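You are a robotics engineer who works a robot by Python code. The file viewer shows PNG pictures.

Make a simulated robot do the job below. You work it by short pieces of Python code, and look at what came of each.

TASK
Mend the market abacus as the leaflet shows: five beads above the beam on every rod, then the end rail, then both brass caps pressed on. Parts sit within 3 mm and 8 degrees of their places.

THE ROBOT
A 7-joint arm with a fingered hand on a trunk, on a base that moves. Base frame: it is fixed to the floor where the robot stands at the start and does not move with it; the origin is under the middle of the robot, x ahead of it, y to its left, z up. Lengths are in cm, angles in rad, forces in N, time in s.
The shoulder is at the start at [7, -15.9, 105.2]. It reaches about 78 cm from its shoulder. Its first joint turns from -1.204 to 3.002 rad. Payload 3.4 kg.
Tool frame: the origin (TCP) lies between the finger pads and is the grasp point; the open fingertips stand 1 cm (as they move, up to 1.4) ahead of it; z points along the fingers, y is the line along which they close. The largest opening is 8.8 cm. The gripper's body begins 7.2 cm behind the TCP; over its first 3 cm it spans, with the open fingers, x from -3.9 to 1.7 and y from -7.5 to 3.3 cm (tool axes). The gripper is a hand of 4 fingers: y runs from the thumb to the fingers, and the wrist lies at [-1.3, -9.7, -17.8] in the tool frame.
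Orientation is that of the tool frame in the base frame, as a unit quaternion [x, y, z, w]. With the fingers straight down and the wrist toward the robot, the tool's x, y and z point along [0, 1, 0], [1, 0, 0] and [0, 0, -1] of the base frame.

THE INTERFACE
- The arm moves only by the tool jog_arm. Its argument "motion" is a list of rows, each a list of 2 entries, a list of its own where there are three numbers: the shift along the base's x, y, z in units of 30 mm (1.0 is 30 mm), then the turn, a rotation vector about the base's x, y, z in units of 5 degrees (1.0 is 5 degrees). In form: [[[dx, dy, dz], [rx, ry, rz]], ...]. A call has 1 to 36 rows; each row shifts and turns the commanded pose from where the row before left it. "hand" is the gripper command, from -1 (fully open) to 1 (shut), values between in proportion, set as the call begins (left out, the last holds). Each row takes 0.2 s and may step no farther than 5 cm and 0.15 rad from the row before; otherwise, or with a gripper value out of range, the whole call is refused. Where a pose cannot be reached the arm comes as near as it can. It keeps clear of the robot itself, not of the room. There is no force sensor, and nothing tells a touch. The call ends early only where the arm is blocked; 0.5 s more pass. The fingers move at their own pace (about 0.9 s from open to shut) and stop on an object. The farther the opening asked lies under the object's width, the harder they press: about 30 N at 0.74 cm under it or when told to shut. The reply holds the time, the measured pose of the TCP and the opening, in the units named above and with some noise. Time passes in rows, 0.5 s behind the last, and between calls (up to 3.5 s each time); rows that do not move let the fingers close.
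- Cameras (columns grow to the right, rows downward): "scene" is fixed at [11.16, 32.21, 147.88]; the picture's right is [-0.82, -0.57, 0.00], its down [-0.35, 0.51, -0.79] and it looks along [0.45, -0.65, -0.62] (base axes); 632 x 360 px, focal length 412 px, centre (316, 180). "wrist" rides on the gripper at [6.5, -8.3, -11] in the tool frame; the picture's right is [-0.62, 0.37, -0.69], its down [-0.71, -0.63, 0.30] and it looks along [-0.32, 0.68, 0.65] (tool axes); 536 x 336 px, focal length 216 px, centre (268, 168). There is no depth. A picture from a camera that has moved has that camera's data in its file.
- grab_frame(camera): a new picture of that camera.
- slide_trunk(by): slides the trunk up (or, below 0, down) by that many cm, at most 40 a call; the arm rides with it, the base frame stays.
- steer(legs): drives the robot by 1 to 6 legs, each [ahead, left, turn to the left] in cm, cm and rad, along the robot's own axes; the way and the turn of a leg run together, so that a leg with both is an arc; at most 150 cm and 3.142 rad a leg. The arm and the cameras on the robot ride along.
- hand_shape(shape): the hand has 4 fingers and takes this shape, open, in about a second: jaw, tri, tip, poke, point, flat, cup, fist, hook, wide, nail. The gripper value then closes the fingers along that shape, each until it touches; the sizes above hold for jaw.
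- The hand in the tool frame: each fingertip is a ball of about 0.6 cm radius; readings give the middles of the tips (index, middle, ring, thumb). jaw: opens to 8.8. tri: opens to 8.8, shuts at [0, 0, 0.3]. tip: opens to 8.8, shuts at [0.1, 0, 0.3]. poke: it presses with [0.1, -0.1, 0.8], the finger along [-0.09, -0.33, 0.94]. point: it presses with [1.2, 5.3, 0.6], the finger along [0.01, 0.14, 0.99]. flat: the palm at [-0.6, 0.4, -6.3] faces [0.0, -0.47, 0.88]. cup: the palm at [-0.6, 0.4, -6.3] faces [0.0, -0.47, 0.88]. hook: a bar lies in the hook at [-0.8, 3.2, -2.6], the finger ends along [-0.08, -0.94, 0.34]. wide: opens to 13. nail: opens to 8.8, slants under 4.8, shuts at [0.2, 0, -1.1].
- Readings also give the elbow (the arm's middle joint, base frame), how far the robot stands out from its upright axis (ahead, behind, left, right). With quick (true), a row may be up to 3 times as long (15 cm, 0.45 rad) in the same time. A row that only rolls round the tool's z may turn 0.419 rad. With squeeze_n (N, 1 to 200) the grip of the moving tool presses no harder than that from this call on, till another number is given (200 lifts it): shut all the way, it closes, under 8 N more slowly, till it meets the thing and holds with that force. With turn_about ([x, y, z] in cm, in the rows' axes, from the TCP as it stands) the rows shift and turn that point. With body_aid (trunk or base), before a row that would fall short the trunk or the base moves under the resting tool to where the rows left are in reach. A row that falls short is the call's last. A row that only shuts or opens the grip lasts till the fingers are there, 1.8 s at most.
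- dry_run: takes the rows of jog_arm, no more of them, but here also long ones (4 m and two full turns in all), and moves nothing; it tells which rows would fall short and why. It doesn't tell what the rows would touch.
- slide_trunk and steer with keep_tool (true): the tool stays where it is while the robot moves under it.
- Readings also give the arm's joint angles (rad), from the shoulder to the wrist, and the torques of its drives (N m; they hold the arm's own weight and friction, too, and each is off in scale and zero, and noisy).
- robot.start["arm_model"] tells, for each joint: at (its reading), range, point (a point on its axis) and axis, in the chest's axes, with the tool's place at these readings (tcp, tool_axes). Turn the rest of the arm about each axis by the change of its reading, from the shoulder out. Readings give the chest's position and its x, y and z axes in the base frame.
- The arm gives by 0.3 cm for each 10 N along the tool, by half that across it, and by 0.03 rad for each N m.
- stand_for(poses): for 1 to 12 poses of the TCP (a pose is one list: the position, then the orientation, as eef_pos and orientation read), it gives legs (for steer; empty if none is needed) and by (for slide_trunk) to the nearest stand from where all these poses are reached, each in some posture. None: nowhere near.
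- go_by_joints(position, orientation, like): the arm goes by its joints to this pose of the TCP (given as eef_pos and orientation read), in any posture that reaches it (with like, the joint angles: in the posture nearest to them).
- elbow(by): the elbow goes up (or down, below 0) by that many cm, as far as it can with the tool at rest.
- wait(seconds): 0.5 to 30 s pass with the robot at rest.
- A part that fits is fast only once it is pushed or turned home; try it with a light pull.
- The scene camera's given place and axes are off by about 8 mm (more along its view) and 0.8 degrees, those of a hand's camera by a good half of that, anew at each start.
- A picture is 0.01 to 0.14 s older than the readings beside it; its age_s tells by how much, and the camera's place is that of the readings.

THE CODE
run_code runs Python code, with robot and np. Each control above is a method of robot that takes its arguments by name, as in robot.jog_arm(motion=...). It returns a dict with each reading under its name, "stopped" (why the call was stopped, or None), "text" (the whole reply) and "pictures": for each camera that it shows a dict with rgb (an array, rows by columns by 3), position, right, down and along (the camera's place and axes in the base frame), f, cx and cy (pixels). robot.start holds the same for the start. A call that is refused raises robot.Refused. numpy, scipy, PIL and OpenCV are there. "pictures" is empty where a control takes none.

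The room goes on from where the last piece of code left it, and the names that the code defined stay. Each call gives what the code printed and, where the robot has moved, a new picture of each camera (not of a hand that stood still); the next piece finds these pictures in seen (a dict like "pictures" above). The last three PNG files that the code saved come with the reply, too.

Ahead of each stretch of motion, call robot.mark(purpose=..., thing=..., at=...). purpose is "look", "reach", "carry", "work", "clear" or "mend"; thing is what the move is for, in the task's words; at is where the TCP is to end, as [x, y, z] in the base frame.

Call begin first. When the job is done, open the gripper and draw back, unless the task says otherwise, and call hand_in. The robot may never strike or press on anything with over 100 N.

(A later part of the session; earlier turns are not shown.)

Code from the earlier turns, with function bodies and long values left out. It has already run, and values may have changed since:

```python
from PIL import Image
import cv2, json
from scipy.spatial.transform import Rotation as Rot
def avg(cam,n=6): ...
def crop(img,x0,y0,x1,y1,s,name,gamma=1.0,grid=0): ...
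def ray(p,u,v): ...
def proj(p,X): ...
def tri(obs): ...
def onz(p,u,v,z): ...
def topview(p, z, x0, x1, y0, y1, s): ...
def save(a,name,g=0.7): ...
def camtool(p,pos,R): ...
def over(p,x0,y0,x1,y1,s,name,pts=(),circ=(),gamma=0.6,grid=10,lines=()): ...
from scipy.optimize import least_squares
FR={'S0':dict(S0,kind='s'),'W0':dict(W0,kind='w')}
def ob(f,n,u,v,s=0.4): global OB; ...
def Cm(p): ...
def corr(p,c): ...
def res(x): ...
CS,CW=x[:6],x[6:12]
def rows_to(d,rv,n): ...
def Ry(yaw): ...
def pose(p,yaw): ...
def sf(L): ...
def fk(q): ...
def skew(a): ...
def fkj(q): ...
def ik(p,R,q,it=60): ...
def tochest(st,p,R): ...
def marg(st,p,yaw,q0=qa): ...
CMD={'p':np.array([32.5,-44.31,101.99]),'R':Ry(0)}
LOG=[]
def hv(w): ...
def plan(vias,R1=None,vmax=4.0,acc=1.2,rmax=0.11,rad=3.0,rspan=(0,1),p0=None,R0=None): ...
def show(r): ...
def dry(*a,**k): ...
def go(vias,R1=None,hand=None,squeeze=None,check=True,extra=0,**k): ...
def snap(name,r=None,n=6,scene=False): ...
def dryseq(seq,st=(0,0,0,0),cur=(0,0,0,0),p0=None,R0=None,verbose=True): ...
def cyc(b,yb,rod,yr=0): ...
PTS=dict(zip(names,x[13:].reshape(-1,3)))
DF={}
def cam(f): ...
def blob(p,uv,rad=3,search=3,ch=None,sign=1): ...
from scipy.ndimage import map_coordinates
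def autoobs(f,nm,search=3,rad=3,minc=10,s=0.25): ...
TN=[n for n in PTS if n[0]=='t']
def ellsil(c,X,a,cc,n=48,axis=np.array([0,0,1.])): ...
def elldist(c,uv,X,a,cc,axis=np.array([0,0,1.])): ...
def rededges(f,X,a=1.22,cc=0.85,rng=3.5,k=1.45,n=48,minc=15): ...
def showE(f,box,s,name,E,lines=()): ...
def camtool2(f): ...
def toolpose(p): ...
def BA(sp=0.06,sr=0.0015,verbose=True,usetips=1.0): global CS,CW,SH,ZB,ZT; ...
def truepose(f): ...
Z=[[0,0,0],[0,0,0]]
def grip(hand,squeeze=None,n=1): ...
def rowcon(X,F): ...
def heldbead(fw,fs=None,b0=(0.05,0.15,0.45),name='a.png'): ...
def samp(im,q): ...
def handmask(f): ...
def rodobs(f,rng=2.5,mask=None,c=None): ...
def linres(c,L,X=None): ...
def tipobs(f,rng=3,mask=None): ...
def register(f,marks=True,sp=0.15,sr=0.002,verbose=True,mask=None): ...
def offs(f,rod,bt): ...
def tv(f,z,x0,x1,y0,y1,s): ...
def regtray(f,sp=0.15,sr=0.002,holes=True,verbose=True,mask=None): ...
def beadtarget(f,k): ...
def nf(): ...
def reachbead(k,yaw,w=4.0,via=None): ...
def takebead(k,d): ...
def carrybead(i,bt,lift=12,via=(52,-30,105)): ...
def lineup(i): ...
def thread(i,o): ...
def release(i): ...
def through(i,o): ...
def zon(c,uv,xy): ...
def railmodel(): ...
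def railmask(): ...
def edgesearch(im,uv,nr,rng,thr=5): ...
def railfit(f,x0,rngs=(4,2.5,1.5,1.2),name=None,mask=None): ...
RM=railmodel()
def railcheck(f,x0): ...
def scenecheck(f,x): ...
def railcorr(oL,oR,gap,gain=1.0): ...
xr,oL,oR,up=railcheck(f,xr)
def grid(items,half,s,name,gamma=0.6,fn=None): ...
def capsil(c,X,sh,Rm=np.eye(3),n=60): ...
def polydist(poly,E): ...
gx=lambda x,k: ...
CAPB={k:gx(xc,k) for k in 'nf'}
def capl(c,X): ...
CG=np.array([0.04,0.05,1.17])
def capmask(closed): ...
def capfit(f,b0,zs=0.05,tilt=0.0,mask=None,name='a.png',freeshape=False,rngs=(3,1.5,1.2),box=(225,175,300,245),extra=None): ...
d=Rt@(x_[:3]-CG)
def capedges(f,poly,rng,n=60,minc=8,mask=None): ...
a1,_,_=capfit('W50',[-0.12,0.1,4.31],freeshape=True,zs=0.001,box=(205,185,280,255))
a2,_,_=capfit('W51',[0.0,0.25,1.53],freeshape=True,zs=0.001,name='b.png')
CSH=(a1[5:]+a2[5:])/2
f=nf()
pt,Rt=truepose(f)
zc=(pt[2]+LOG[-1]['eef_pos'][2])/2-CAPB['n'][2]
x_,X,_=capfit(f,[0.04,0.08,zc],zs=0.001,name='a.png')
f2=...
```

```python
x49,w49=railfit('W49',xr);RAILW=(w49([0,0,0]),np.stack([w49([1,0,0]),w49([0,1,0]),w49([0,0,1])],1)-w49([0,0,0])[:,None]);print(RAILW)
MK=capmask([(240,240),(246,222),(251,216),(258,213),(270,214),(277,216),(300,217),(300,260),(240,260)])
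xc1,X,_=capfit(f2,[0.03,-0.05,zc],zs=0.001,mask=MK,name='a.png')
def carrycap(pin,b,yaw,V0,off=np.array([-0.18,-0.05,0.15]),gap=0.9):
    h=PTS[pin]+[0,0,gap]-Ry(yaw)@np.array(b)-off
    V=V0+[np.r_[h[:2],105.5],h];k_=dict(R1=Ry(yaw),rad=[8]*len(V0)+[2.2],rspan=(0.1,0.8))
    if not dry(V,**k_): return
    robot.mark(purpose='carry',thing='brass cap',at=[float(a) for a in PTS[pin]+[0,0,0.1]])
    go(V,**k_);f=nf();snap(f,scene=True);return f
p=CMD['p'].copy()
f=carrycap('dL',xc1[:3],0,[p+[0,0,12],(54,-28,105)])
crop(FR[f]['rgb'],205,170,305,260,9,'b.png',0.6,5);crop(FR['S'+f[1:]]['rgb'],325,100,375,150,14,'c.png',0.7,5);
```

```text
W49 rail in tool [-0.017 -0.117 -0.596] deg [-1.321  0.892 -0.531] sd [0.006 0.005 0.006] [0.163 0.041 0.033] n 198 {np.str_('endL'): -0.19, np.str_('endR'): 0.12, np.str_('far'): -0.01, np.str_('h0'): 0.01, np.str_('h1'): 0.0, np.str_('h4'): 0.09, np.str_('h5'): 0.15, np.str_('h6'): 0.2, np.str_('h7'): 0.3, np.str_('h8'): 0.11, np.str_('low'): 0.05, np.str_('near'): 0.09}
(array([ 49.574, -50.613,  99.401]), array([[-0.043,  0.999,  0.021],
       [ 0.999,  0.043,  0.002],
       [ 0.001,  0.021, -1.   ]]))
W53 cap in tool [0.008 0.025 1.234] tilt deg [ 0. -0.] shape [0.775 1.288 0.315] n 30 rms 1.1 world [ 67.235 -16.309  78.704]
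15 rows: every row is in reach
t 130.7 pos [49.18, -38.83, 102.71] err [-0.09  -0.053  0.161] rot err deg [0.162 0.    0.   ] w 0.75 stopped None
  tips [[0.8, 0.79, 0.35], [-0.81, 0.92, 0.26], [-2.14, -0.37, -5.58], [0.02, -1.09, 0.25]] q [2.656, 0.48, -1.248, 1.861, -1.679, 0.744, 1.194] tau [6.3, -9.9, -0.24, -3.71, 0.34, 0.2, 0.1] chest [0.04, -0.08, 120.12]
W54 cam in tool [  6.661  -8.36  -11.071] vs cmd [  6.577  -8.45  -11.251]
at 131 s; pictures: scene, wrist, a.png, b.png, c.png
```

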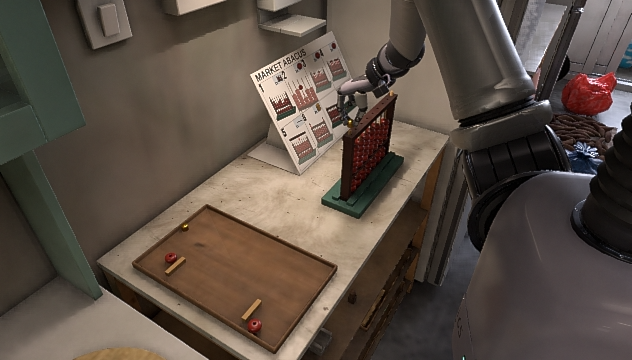

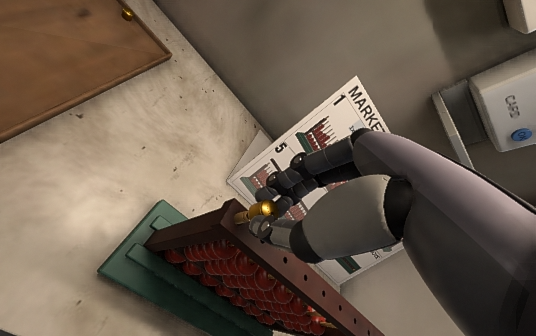

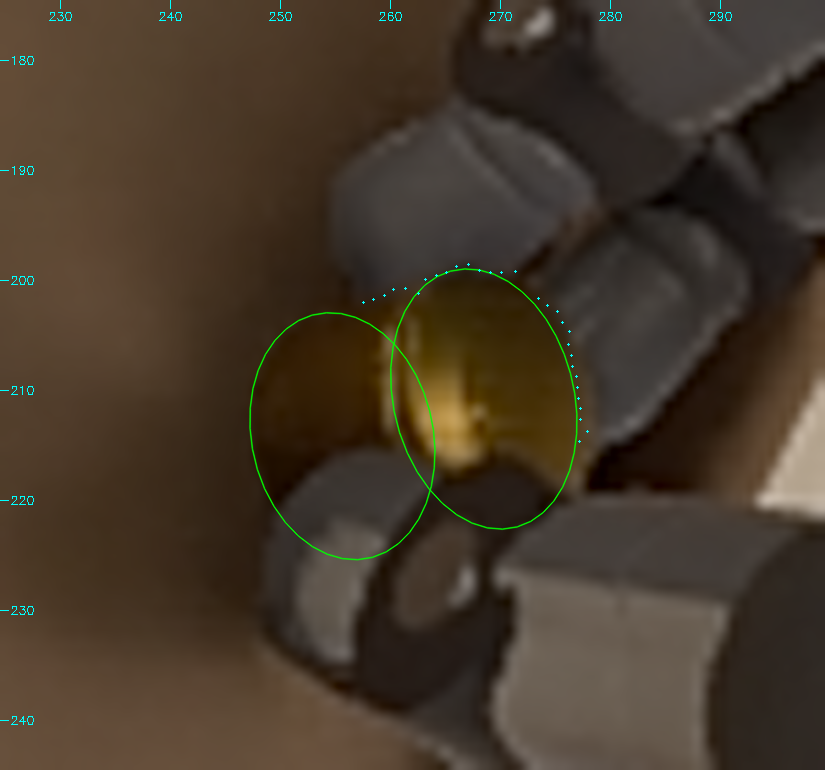

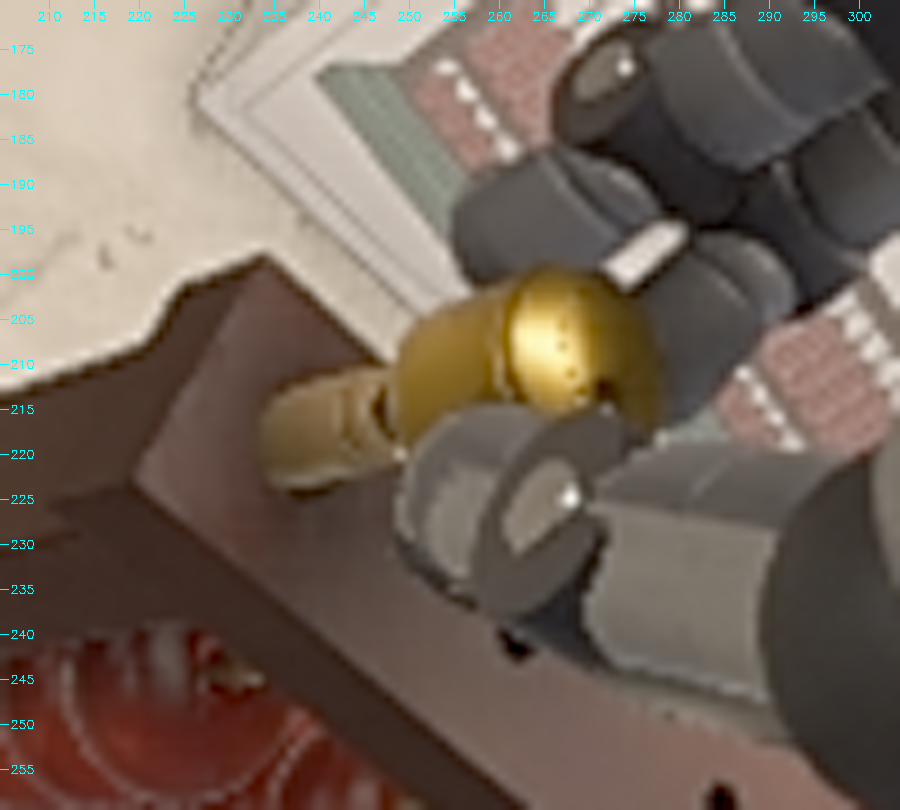

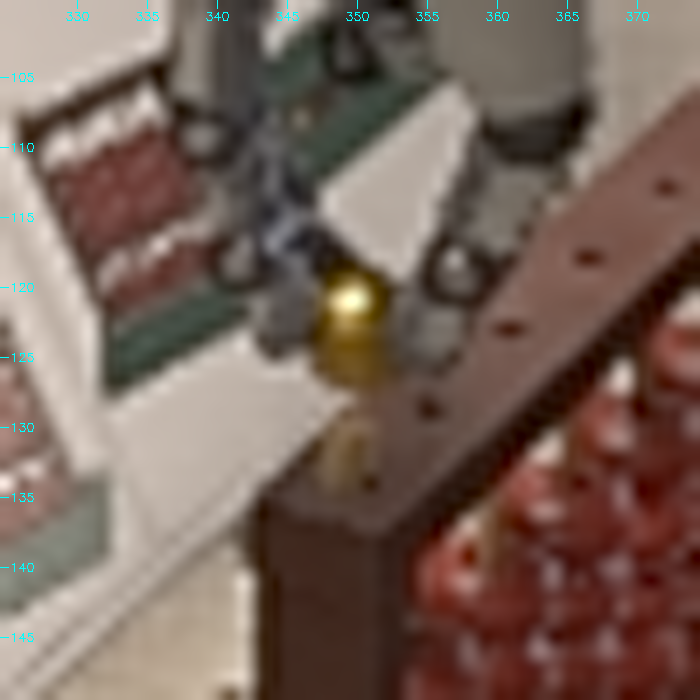

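```python
CAPMASK=[(245,240),(246,206),(254,192),(258,180),(275,160),(298,142),(350,126),(375,126),(536,195),(536,336),(436,336),(402,250),(330,264),(312,270),(290,258),(270,247),(255,240)]
def regrail(f,sp=0.15,sr=0.002,name=None,pins=('dL','dR'),rngs=(3,1.5,1.2),mask=None):
    m=capmask(CAPMASK) if mask is None else mask;im=np.asarray(FR[f]['rgb'],float);base=corr(FR[f],CW)
    keep=~np.isin(RM[2],['h0','h8','low']);P3=RAILW[0]+RM[0][keep]@RAILW[1].T;T3=RM[1][keep]@RAILW[1].T;lab=RM[2][keep]
    for it,rng in enumerate(rngs):
        c=cam(f);front=(P3-c['position'])@c['along']>3
        uv=proj(c,P3);t=proj(c,P3+0.01*T3)-uv;t/=np.linalg.norm(t,axis=1)[:,None];nr=np.stack([-t[:,1],t[:,0]],1)
        ins=front&(uv[:,0]>3)&(uv[:,0]<532)&(uv[:,1]>3)&(uv[:,1]<332);ins&=m[np.clip(uv[:,1],0,335).astype(int),np.clip(uv[:,0],0,535).astype(int)]==0
        hole=np.char.startswith(lab,'h')
        E,ok=edgesearch(im,np.clip(uv,0,600),nr,rng);ok&=ins
        if it==0: ok&=~hole
        L=[l for l in rodobs(f,rng,m) if l[0] in pins and l[1]<0.9];M={}
        for n in TN:
            if n in('t19','t20','t21','t16','t18','t13') or (PTS[n]-c['position'])@c['along']<3: continue
            q=proj(c,PTS[n])
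            if not(8<q[0]<527 and 8<q[1]<327) or m[int(q[1]),int(q[0])]: continue
            b=blob(FR[f],q,3,2 if it==0 else 1)
            if b is not None and b[1]>12 and b[2]<0.2*b[1] and np.linalg.norm(b[0]-q)<rng+0.5: M[n]=b[0]
        def fn(d):
            c=corr(base,d);r=[d[:3]/sp,d[3:]/sr,((proj(c,P3[ok])-E[ok])*nr[ok]).sum(1)/0.7]
            if L: r.append(linres(c,L)/0.4)
            return np.concatenate(r+[(proj(c,PTS[n])-q)/0.4 for n,q in M.items()])
        s=least_squares(fn,DF.get(f,np.zeros(6)),loss='cauchy' if it else 'soft_l1',x_scale=[.1]*3+[.002]*3);DF[f]=s.x
    c=cam(f);re=((proj(c,P3[ok])-E[ok])*nr[ok]).sum(1)
    print(f,'DF',s.x[:3],np.degrees(s.x[3:]),{str(k):(int((lab[ok]==k).sum()),round(float(np.median(re[lab[ok]==k])),2)) for k in np.unique(lab[ok])},'pin',np.round(linres(c,L),2) if L else None,'marks',{n:np.round(q-proj(c,PTS[n]),1).tolist() for n,q in M.items()})
    return E[ok],L
def ringat(X,r,Rm=np.eye(3)):
    t=np.linspace(0,2*np.pi,40);return X+(np.stack([np.cos(t),np.sin(t),0*t],1)*r)@Rm.T
def capline(f,pin,b,mask=MK):
    E,L=regrail(f);x,X,Rm=capfit(f,b,zs=0.001,mask=mask,name=None);xt,Xt,Rmt=capfit(f,b,zs=0.001,tilt=0.1,mask=mask,name=None);T=PTS[pin]
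    pt,Rt=truepose(f);print('true-cmd',pt-CMD['p'],'cap base - pin top',X-T,'with tilt',Xt-T)
    Ls=[ringat(X,CSH[0]),ringat(X+[0,0,CSH[1]],CSH[0]),ringat(T-[0,0,0.2],0.39),ringat(T-[0,0,1.16],0.39)]
    Ec=capedges(f,capsil(cam(f),X,CSH,Rm),1.2,n=90,mask=mask)
    showE(f,(210,180,300,255),11,'a.png',[E,Ec,[l[2] for l in L]],Ls)
    s='S'+f[1:]
    if s in FR:
        uv=proj(cam(s),T).astype(int);over(cam(s),uv[0]-15,uv[1]-20,uv[0]+15,uv[1]+12,24,'b.png',lines=Ls,gamma=0.7,grid=5)
    return x[:3],X-T
b,o=capline(f,'dL',xc1[:3])
```

```text
W54 DF [ 0.014 -0.054  0.012] [ 0.004 -0.045  0.094] {'endL': (7, 0.09), 'far': (30, -0.08), 'h1': (5, 0.08), 'h2': (10, 0.01), 'h3': (10, -0.04), 'h4': (10, -0.06), 'h5': (10, -0.09), 'h6': (10, -0.0), 'near': (37, 0.12)} pin [-0.09 -0.04 -0.19] marks {'t1': [-0.0, -0.0], 't2': [-0.1, 0.0], 't3': [-0.1, 0.0], 't4': [-0.2, 0.1], 't6': [0.1, 0.1], 't7': [0.0, 0.1], 't8': [0.2, 0.3], 't9': [-0.2, -0.1], 't10': [0.2, -0.0], 't11': [-0.1, -0.2], 't12': [0.1, 0.1], 't14': [0.2, -0.0], 't15': [0.2, 0.1]}
W54 cap in tool [-0.073  0.092  1.234] tilt deg [ 0. -0.] shape [0.775 1.288 0.315] n 42 rms 1.46 world [ 49.153 -38.92  101.472]
W54 cap in tool [-0.104  0.097  1.234] tilt deg [-0.487 -3.459] shape [0.775 1.288 0.315] n 45 rms 1.69 world [ 49.159 -38.952 101.472]
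true-cmd [-0.21  -0.072  0.157] cap base - pin top [ 0.038 -0.101  0.907] with tilt [ 0.044 -0.132  0.907]
at 131 s; pictures: a.png, b.png
```

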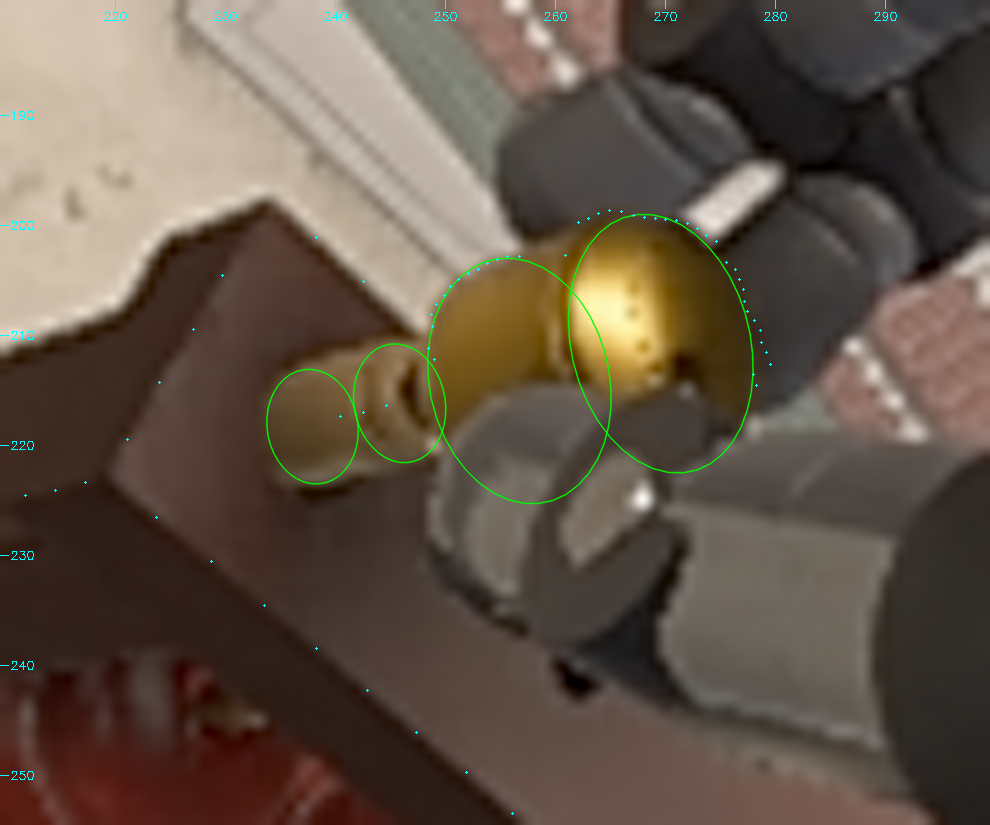

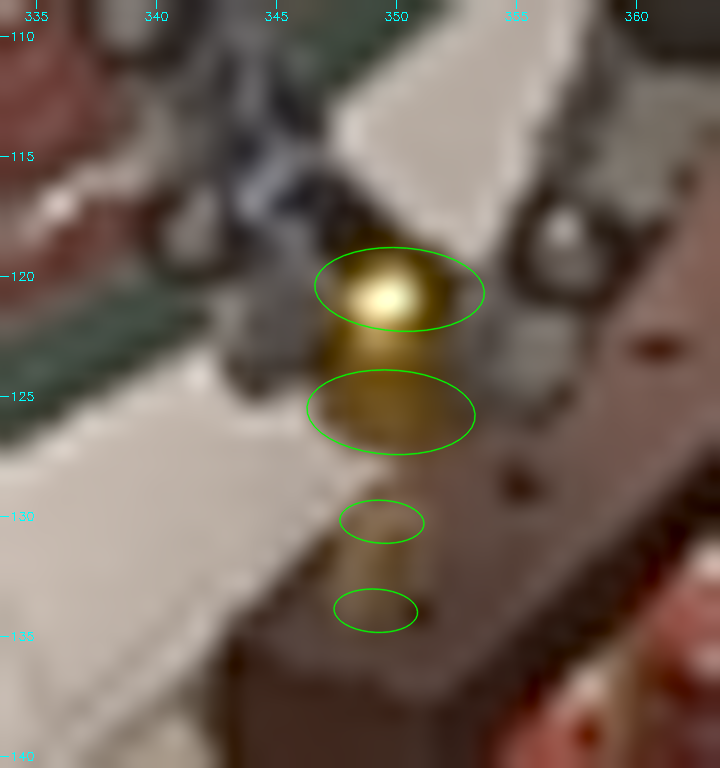

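```python
go([CMD['p']+[-0.04,0.08,-0.68]],vmax=0.4,acc=0.3);f=nf();snap(f,scene=True)
b,o=capline(f,'dL',b)
```

```text
t 131.7 pos [49.07, -38.79, 102.15] err [-0.16  -0.093  0.281] rot err deg [0.162 0.    0.   ] w 0.75 stopped None
  tips [[0.8, 0.79, 0.35], [-0.81, 0.92, 0.26], [-2.14, -0.37, -5.58], [0.02, -1.09, 0.25]] q [2.653, 0.492, -1.237, 1.866, -1.662, 0.731, 1.171] tau [7.41, -9.08, -0.26, -3.13, 0.43, 0.15, 0.01] chest [0.05, -0.09, 120.12]
W55 cam in tool [  6.701  -8.15  -11.101] vs cmd [  6.577  -8.31  -11.401]
W55 DF [-0.114 -0.026 -0.033] [ 0.019 -0.11   0.031] {'endL': (7, 0.12), 'far': (29, -0.09), 'h1': (1, 0.06), 'h2': (10, 0.0), 'h3': (10, 0.05), 'h4': (10, -0.03), 'h5': (10, -0.01), 'h6': (6, -0.19), 'near': (36, 0.11)} pin None marks {'t1': [0.0, -0.1], 't2': [-0.0, -0.0], 't3': [-0.1, 0.1], 't4': [-0.4, -0.0], 't6': [0.1, 0.1], 't7': [-0.0, 0.0], 't8': [0.1, 0.3], 't9': [-0.2, -0.2], 't10': [0.2, -0.0], 't11': [0.1, -0.0], 't12': [0.2, 0.0], 't14': [0.2, -0.1], 't15': [0.1, 0.5]}
W55 cap in tool [-0.091  0.095  1.234] tilt deg [ 0. -0.] shape [0.775 1.288 0.315] n 43 rms 1.68 world [ 49.155 -38.783 100.869]
W55 cap in tool [-0.178  0.189  1.234] tilt deg [-6.496 -9.122] shape [0.775 1.288 0.315] n 43 rms 1.59 world [ 49.249 -38.87  100.869]
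true-cmd [-0.171  0.004  0.234] cap base - pin top [0.04  0.036 0.304] with tilt [ 0.134 -0.051  0.304]
at 132 s; pictures: scene, wrist, a.png, b.png
```

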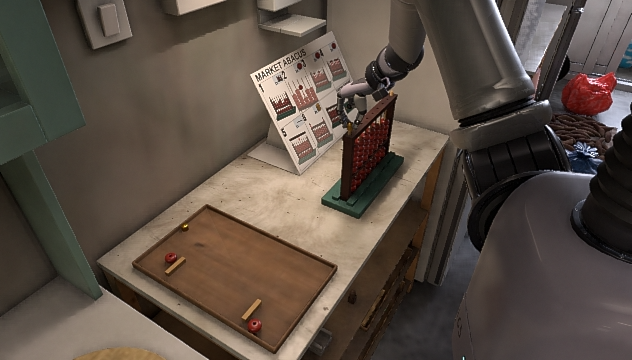

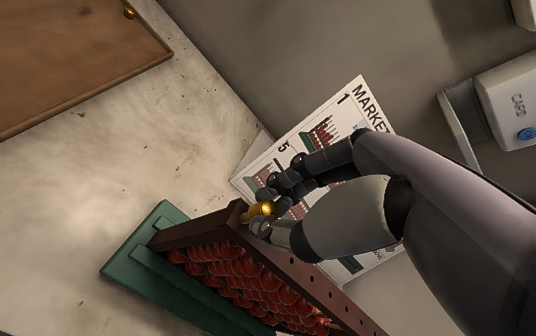

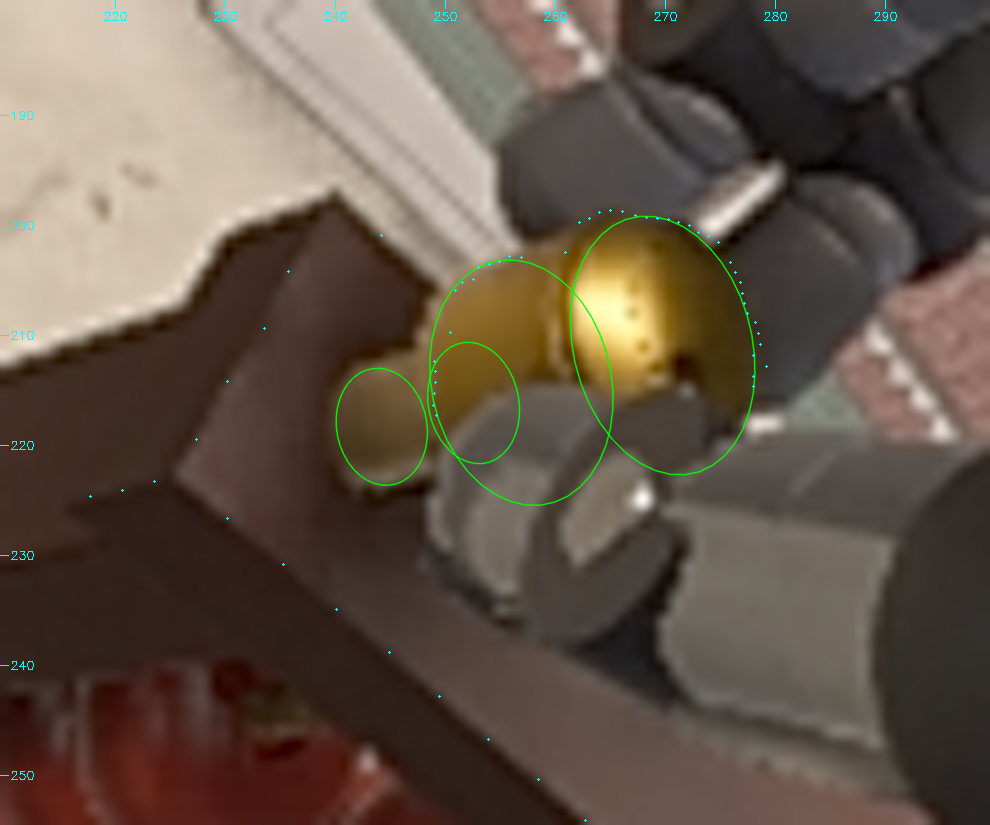

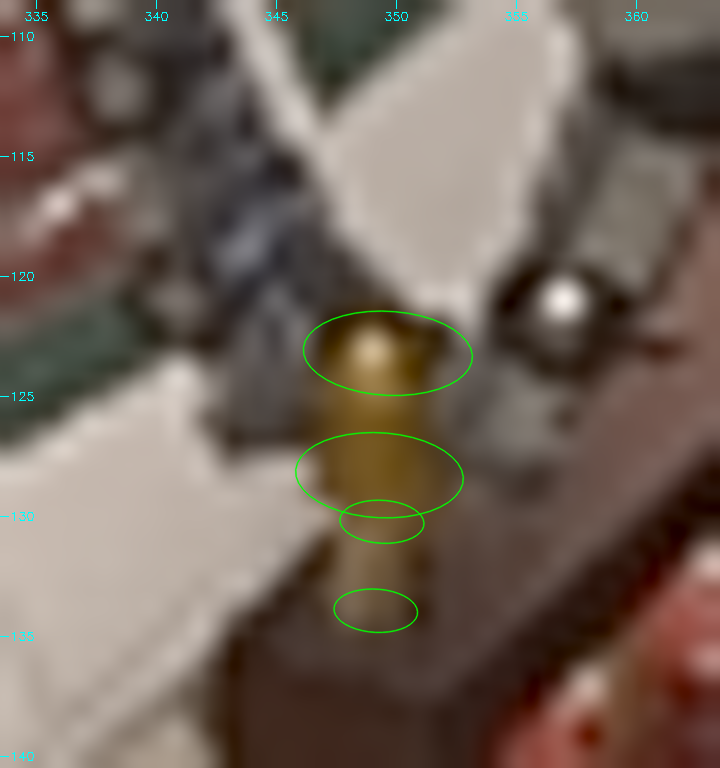

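```python
p=CMD['p'];go([p+[-0.03,-0.03,-0.15],p+[-0.03,-0.03,-1.15]],vmax=0.35,acc=0.25,rad=0.05);f=nf();snap(f,scene=True)
b,o=capline(f,'dL',b)
```

```text
t 133.1 pos [49.2, -38.78, 101.02] err [-0.    -0.053  0.301] rot err deg [0.162 0.    0.   ] w 0.85 stopped None
  tips [[0.68, 0.87, 0.24], [-0.81, 0.92, 0.26], [-2.14, -0.37, -5.58], [-0.13, -1.05, 0.19]] q [2.648, 0.522, -1.222, 1.862, -1.634, 0.716, 1.131] tau [6.01, -8.96, -0.73, -3.27, 0.34, 0.04, -0.03] chest [0.07, -0.07, 120.12]
W56 cam in tool [  6.731  -8.37  -11.111] vs cmd [  6.647  -8.37  -11.431]
W56 DF [-0.023 -0.023  0.08 ] [-0.019 -0.022  0.001] {'endL': (6, 0.15), 'far': (28, -0.08), 'h2': (10, 0.01), 'h3': (10, -0.03), 'h4': (10, -0.04), 'h5': (10, -0.1), 'near': (32, 0.12)} pin None marks {'t1': [0.0, -0.1], 't2': [-0.0, -0.1], 't3': [-0.2, 0.1], 't4': [-0.1, 0.1], 't6': [0.1, 0.1], 't7': [-0.1, 0.2], 't8': [0.1, 0.0], 't9': [0.1, -0.1], 't10': [-0.1, -0.0], 't11': [0.1, -0.1], 't12': [0.3, -0.1], 't14': [0.1, -0.2], 't15': [-0.1, 0.1]}
W56 cap in tool [-0.104  0.123  1.234] tilt deg [-0.  0.] shape [0.775 1.288 0.315] n 31 rms 2.09 world [ 49.203 -38.859  99.743]
W56 cap in tool [0.146 0.184 1.234] tilt deg [ 4.197 21.682] shape [0.775 1.288 0.315] n 33 rms 1.62 world [ 49.264 -38.609  99.744]
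true-cmd [-0.121 -0.029  0.259] cap base - pin top [ 0.088 -0.04  -0.822] with tilt [ 0.149  0.21  -0.821]
at 133 s; pictures: scene, wrist, a.png, b.png
```

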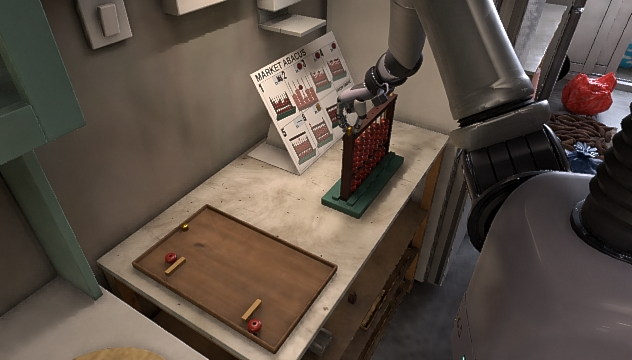

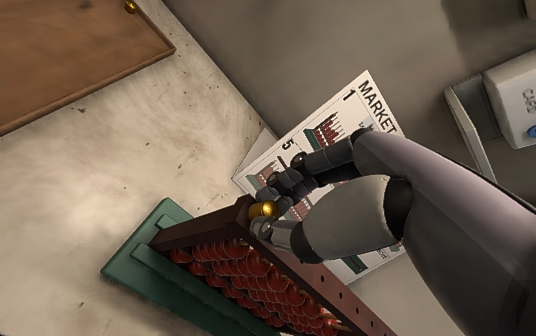

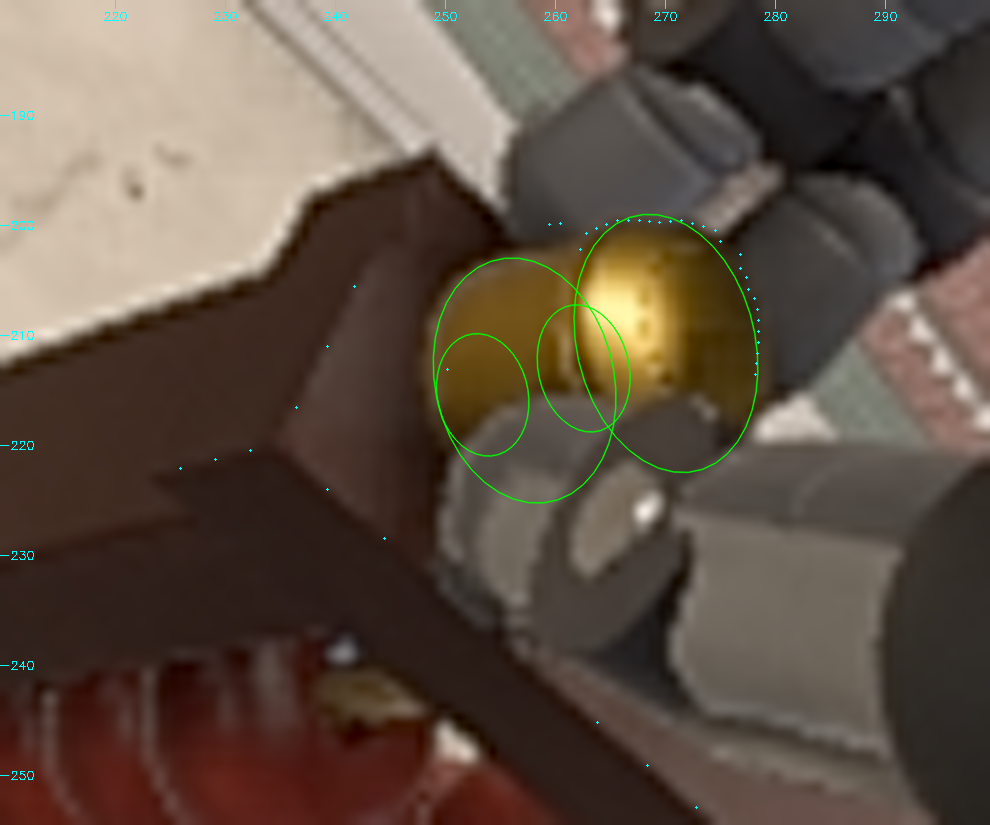

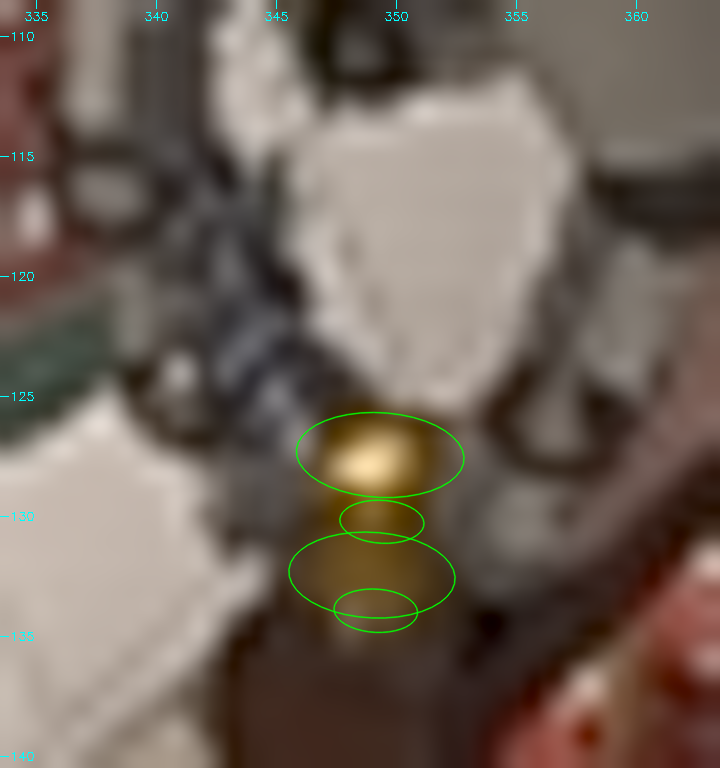

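```python
def rowsz(dzs,dx=0,dy=0):
    n=len(dzs);return [[[dx/3/n,dy/3/n,dz/3],[0,0,0]] for dz in dzs]
def jog(rows,**kw):
    r=robot.jog_arm(motion=rows,**kw);CMD['p']=CMD['p']+3*np.sum([q[0] for q in rows],0);LOG.append(r);show(r);return r
robot.mark(purpose='work',thing='brass cap',at=[float(a) for a in CMD['p']+[0,0,-0.35]])
jog([Z]+rowsz([-0.2,-0.3,-0.3,-0.2,-0.1],-0.05,0)+[Z],hand=1,squeeze_n=30);f=nf();snap(f,scene=True)
b2,o=capline(f,'dL',b)
```

```text
t 134.5 pos [49.14, -38.63, 100.51] err [-0.01   0.097  0.891] rot err deg [-0.081 -0.567  0.081] w 0.51 stopped None
  tips [[0.87, 0.5, 0.25], [-0.78, 0.98, 0.34], [-2.14, -0.37, -5.58], [-0.5, -0.86, -0.01]] q [2.646, 0.543, -1.21, 1.861, -1.607, 0.707, 1.098] tau [3.53, -4.16, 0.02, -0.47, -0.49, -0.53, -0.06] chest [-0.04, 0.04, 120.14]
W57 cam in tool [  6.626  -8.271 -11.132] vs cmd [  6.727  -8.4   -11.931]
W57 DF [-0.083  0.031  0.014] [ 0.019 -0.069 -0.028] {'endL': (5, 0.01), 'far': (28, 0.0), 'h2': (10, 0.01), 'h3': (10, 0.1), 'h4': (10, -0.04), 'h5': (10, 0.1), 'near': (28, 0.11)} pin None marks {'t1': [0.0, -0.1], 't2': [0.0, -0.0], 't3': [-0.1, 0.1], 't4': [-0.1, 0.0], 't6': [0.2, 0.2], 't7': [-0.1, -0.0], 't8': [0.2, 0.1], 't9': [-0.2, -0.2], 't10': [0.1, -0.0], 't11': [0.0, 0.0], 't12': [0.1, -0.0], 't14': [-0.0, -0.1], 't15': [0.2, 0.7]}
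W57 cap in tool [-0.399  0.367  1.234] tilt deg [ 0. -0.] shape [0.775 1.288 0.315] n 41 rms 3.08 world [ 49.373 -39.085  99.219]
W57 cap in tool [-0.478  0.247  1.234] tilt deg [ 9.969 -2.158] shape [0.775 1.288 0.315] n 42 rms 2.49 world [ 49.253 -39.164  99.218]
true-cmd [-0.155  0.044  0.83 ] cap base - pin top [ 0.259 -0.266 -1.346] with tilt [ 0.139 -0.344 -1.347]
at 135 s; pictures: scene, wrist, a.png, b.png
```

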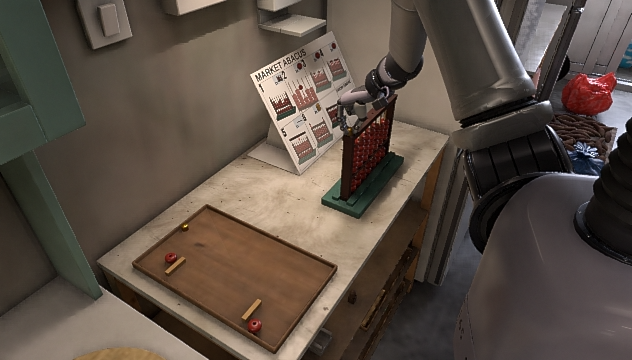

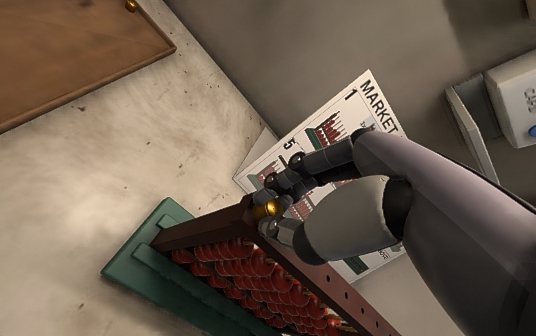

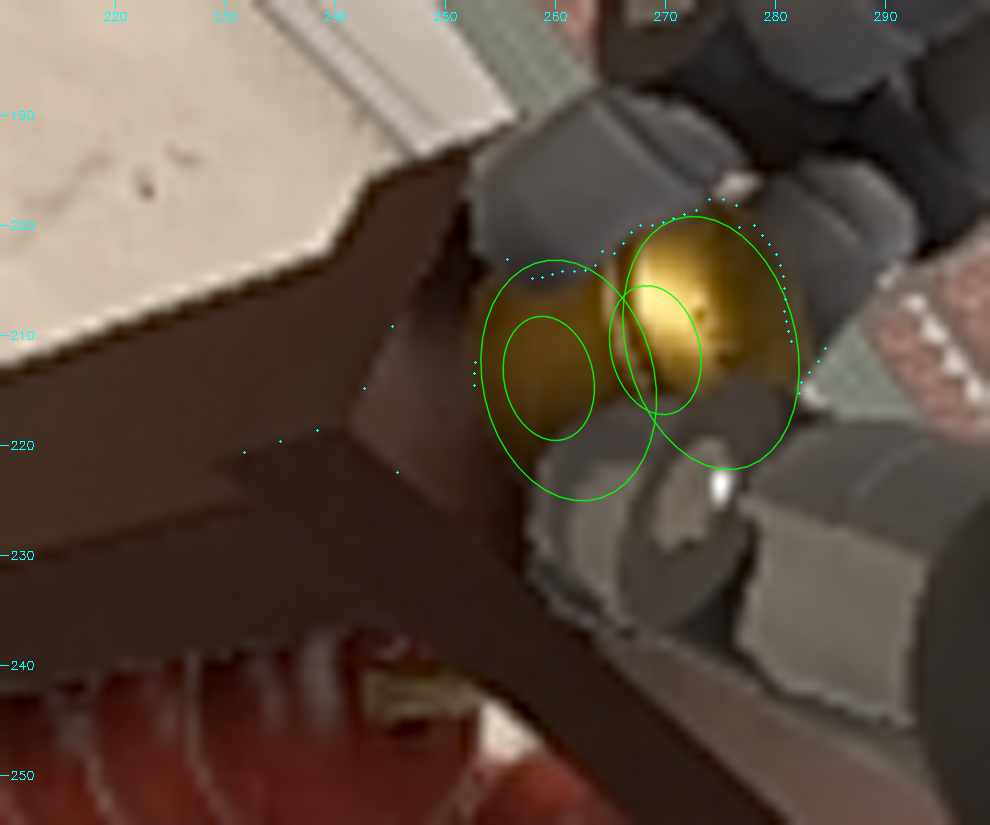

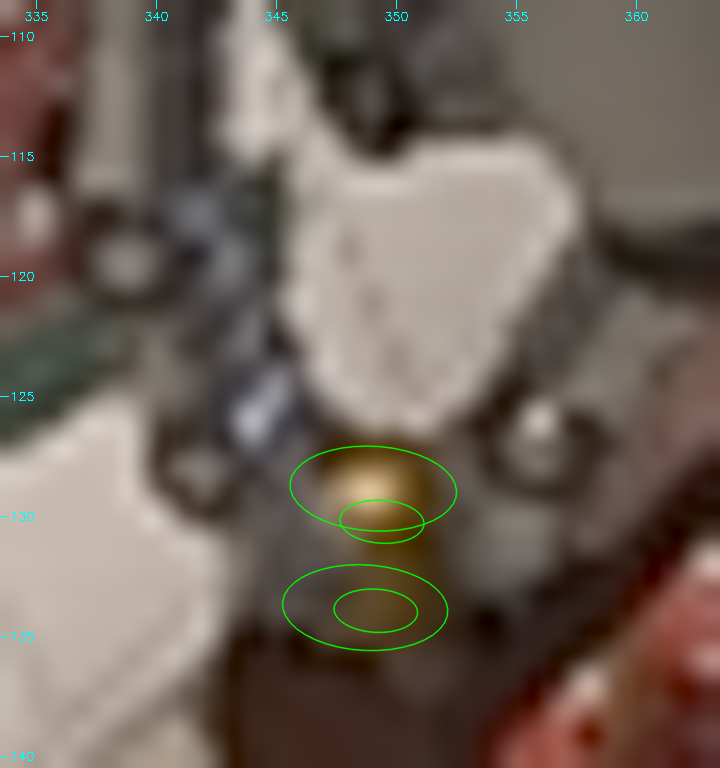

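```python
jog(rowsz([0.3,0.3,0.25,0.25,0.2,0.2]),hand=1,squeeze_n=2);f=nf();snap(f,scene=True)
def capheight(f,pin,mask=None,h0=0.1,name='a.png',reg=True):
    """height of the cap's base over the rail's top, the cap taken to be on the pin's axis"""
    if reg: E0,L=regrail(f)
    c=cam(f);T=PTS[pin];zr=RAILW[0][2];x=np.array([0,0,h0])
    for rng in (3,1.5,1.2):
        Xf=lambda x:np.r_[T[:2]+x[:2],zr+x[2]]
        E=capedges(f,capsil(c,Xf(x),CSH),rng,n=90,minc=6,mask=mask)
        s=least_squares(lambda x:np.r_[polydist(capsil(c,Xf(x),CSH),E)/0.35,np.repeat(x[:2],10)/0.03],x,loss='soft_l1');x=s.x
    print('cap over rail',x,'n',len(E),'rms',np.sqrt(np.mean(s.fun[:len(E)]**2)).round(2))
    X0=np.r_[T[:2],zr];uv=proj(c,X0+[0,0,0.7]).astype(int)
    showE(f,(uv[0]-35,uv[1]-30,uv[0]+35,uv[1]+30),14,name,[E],[ringat(X0,CSH[0]),ringat(X0+[0,0,CSH[1]],CSH[0])])
    s='S'+f[1:]
    if s in FR:
        uv=proj(cam(s),T).astype(int);over(cam(s),uv[0]-15,uv[1]-15,uv[0]+15,uv[1]+12,24,'b.png',lines=[ringat(X0,CSH[0]),ringat(X0+[0,0,CSH[1]],CSH[0])],gamma=0.7,grid=5)
    return x
capheight(f,'dL',MK)
```

```text
t 136.3 pos [49.1, -38.84, 101.13] err [-0.05  -0.113  0.011] rot err deg [0.081 0.081 0.   ] w 0.88 stopped None
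  tips [[0.8, 0.92, 0.36], [-0.71, 1.11, 0.27], [-2.15, -0.49, -5.01], [0.08, -1.25, 0.34]] q [2.644, 0.515, -1.227, 1.866, -1.634, 0.726, 1.136] tau [7.31, -10.72, -1.65, -3.46, 0.24, -0.02, 0.01] chest [0.26, -0.27, 120.13]
W58 cam in tool [  6.846  -8.266 -11.219] vs cmd [  6.717  -8.3   -11.251]
W58 DF [-0.013  0.07   0.103] [0.019 0.013 0.056] {'endL': (6, 0.21), 'far': (28, -0.0), 'h2': (10, 0.0), 'h3': (10, 0.1), 'h4': (10, 0.05), 'h5': (10, -0.0), 'near': (32, 0.1)} pin None marks {'t1': [-0.0, -0.1], 't2': [-0.1, -0.1], 't3': [-0.2, 0.1], 't4': [-0.3, 0.0], 't6': [0.1, 0.1], 't7': [-0.2, -0.1], 't8': [0.1, 0.1], 't9': [0.0, -0.1], 't10': [0.0, -0.1], 't11': [0.2, 0.1], 't12': [0.1, 0.1], 't14': [-0.1, -0.1], 't15': [0.2, 0.2]}
cap over rail [0.007 0.02  0.098] n 39 rms 2.37
at 136 s; pictures: scene, wrist, a.png, b.png
```

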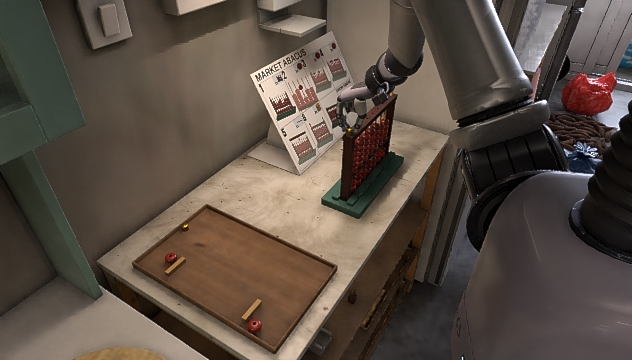

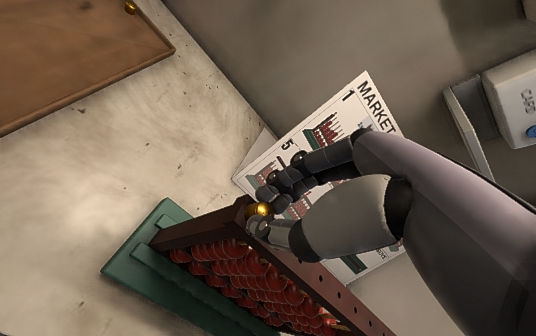

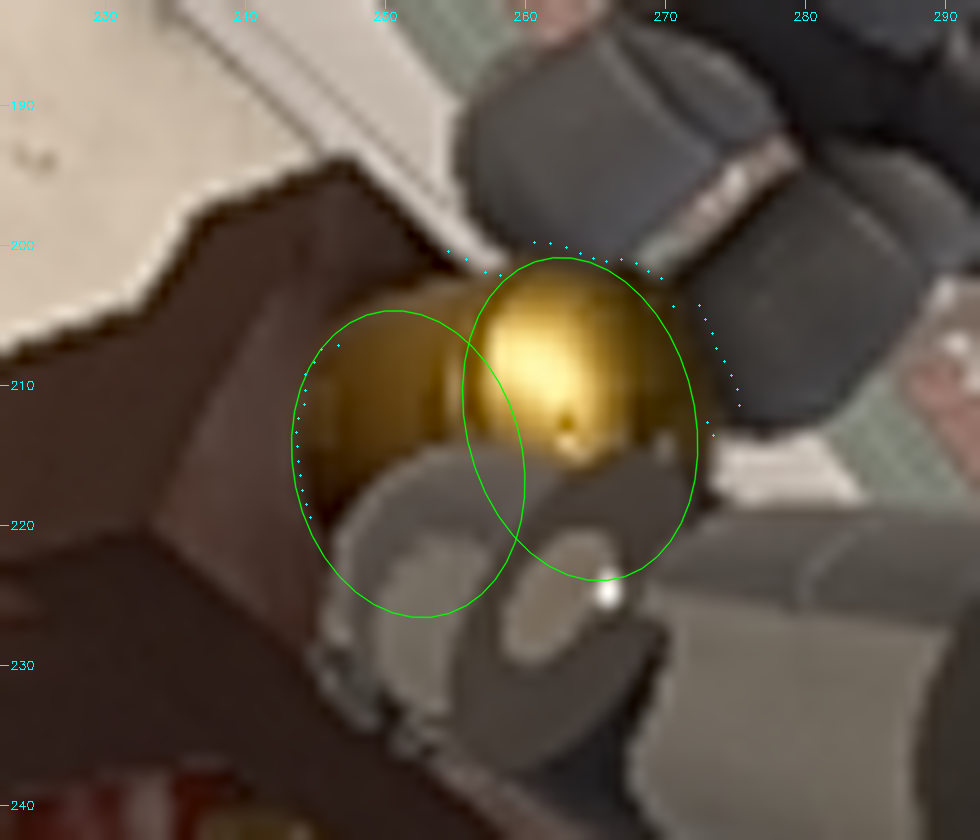

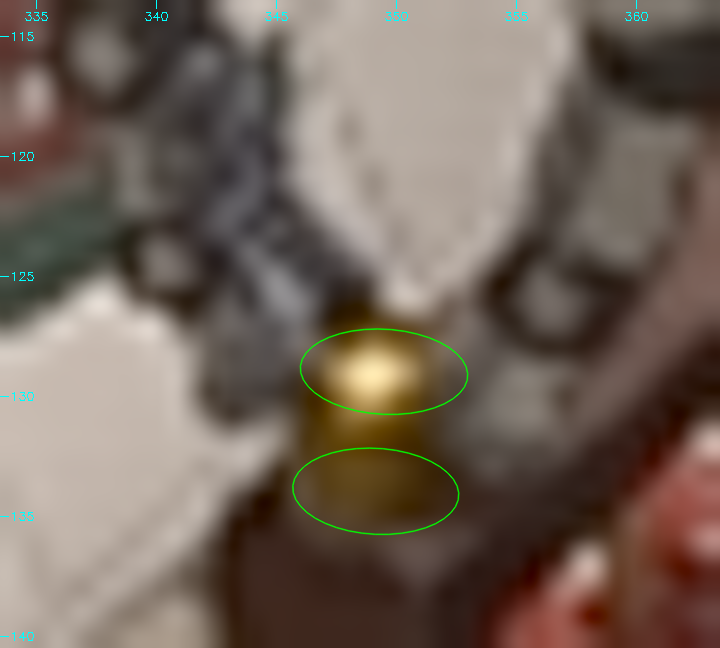

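```python
robot.mark(purpose='clear',thing='brass cap',at=[float(a) for a in CMD['p']+[0,0,3]])
jog([Z]+rowsz([0.6,1.0,0.9,0.5]),hand=hv(3.3));f=nf();snap(f,scene=True)
capheight(f,'dL',None)
```

```text
t 139.0 pos [49.04, -38.71, 104.42] err [-0.11   0.017  0.301] rot err deg [0.081 0.081 0.   ] w 3.12 stopped None
  tips [[0.69, 2.17, 0.4], [-0.69, 2.2, 0.38], [-2.13, -0.52, -4.71], [0.11, -2.3, 0.24]] q [2.662, 0.44, -1.274, 1.864, -1.714, 0.773, 1.243] tau [6.34, -9.8, -0.9, -3.84, 0.22, 0.31, 0.08] chest [0.09, -0.27, 120.21]
W59 cam in tool [  6.556  -8.316 -11.039] vs cmd [  6.557  -8.41  -11.361]
W59 DF [-0.048 -0.057  0.008] [ 0.038 -0.122 -0.044] {'endL': (7, 0.03), 'far': (32, -0.0), 'h1': (10, 0.0), 'h2': (10, 0.04), 'h3': (10, 0.05), 'h4': (10, -0.09), 'h5': (10, -0.08), 'h6': (2, -0.16), 'h7': (2, 0.27), 'near': (39, 0.09)} pin None marks {'t1': [-0.0, -0.1], 't2': [-0.0, -0.1], 't3': [-0.2, 0.0], 't4': [-0.0, 0.0], 't6': [0.1, 0.1], 't7': [0.1, 0.2], 't8': [0.2, 0.4], 't9': [-0.0, 0.1], 't10': [-0.4, -0.3], 't11': [-0.0, -0.0], 't12': [0.1, -0.0], 't14': [0.2, -0.2], 't15': [0.1, 0.6]}
cap over rail [0.007 0.013 0.102] n 75 rms 1.91
at 139 s; pictures: scene, wrist, a.png, b.png
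```

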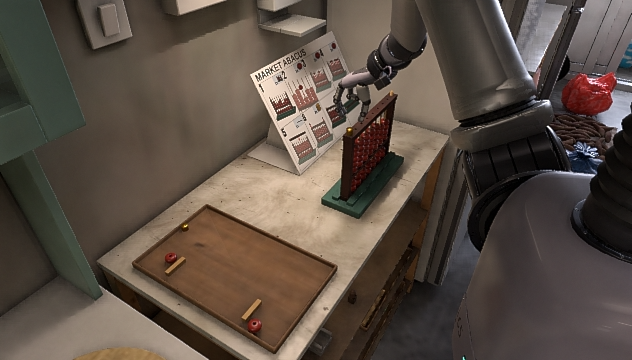

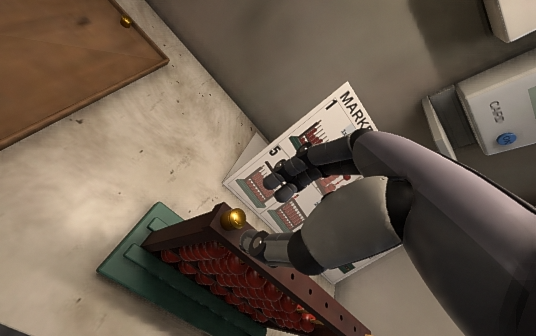

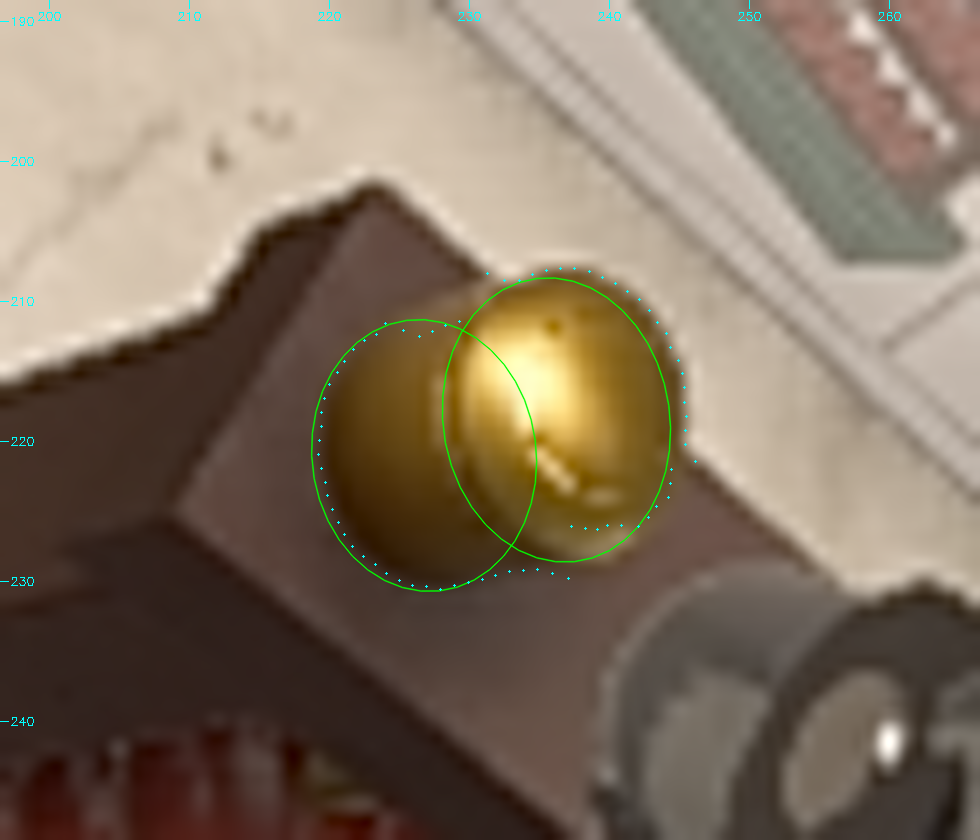

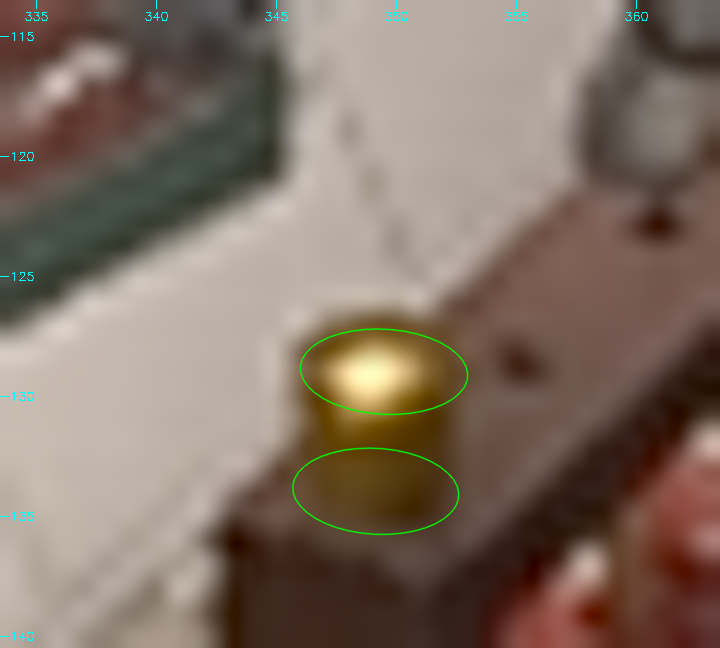

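```python
h1cap=0.10
a=np.vstack([np.hstack([FR['W24']['rgb'],FR['W36']['rgb']]),np.hstack([FR['W0']['rgb'],FR['W37']['rgb']])])
crop(a,0,0,1072,672,1.5,'a.png',0.55,40) if False else None
Image.fromarray((255*(cv2.resize(a.astype(np.float32),None,fx=1.5,fy=1.5,interpolation=cv2.INTER_CUBIC).clip(0,255)/255)**0.55).astype(np.uint8)).save('a.png')
X,e=tri([(cam('W36'),(43,62)),(cam('W37'),(41,53))]);print('button',X,e)
for z in (15,22,30):
    print(z,[onz(cam('W36'),*q,z)[:2].round(1).tolist() for q in [(10,37),(70,62),(97,80),(105,105),(90,160),(65,195),(30,205),(2,204)]])
print(LOG[-1]['text'])
crop(FR['S59']['rgb'],280,120,632,360,3,'b.png',0.55,20);
```

```text
button [ 4.635 10.868 34.396] [array([-1.4, -0.1]), array([1.4, 0.1])]
15 [[-13.5, 21.5], [-2.4, 27.8], [5.5, 29.1], [13.0, 23.6], [23.0, 6.1], [25.9, -5.2], [22.5, -11.0], [18.8, -13.4]]
22 [[-9.3, 17.7], [0.9, 23.4], [8.1, 24.6], [14.9, 19.6], [24.0, 3.6], [26.6, -6.7], [23.6, -11.9], [20.2, -14.1]]
30 [[-4.4, 13.3], [4.7, 18.3], [11.0, 19.4], [17.1, 15.0], [25.2, 0.8], [27.5, -8.4], [24.8, -13.0], [21.8, -15.0]]
time: 139.0
eef_pos: [49.04, -38.71, 104.42]
orientation: [0.707, 0.707, 0.0, -0.001]
width: 3.12
shape: tri
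fingertips: [[0.69, 2.17, 0.4], [-0.69, 2.2, 0.38], [-2.13, -0.52, -4.71], [0.11, -2.3, 0.24]]
joint angles: [2.662, 0.44, -1.274, 1.864, -1.714, 0.773, 1.243]
joint torques: [6.34, -9.8, -0.9, -3.84, 0.22, 0.31, 0.08]
elbow: [30.08, -19.08, 141.2]
joints allow a turn about the tool's z of: [0.873, -5.236]
trunk travel left (down, up): [-82.3, 1.7]
robot x, y, heading: [-0.25, 0.2, 0.437]
stands out: [32.6, 25.6, 26.3, 60.5]
chest position: [0.09, -0.27, 120.21]
chest axes: [[0.9052, 0.4251, 0.0], [-0.4251, 0.9052, 0.0019], [0.0008, -0.0017, 1.0]]
at 139 s; pictures: a.png, b.png
```

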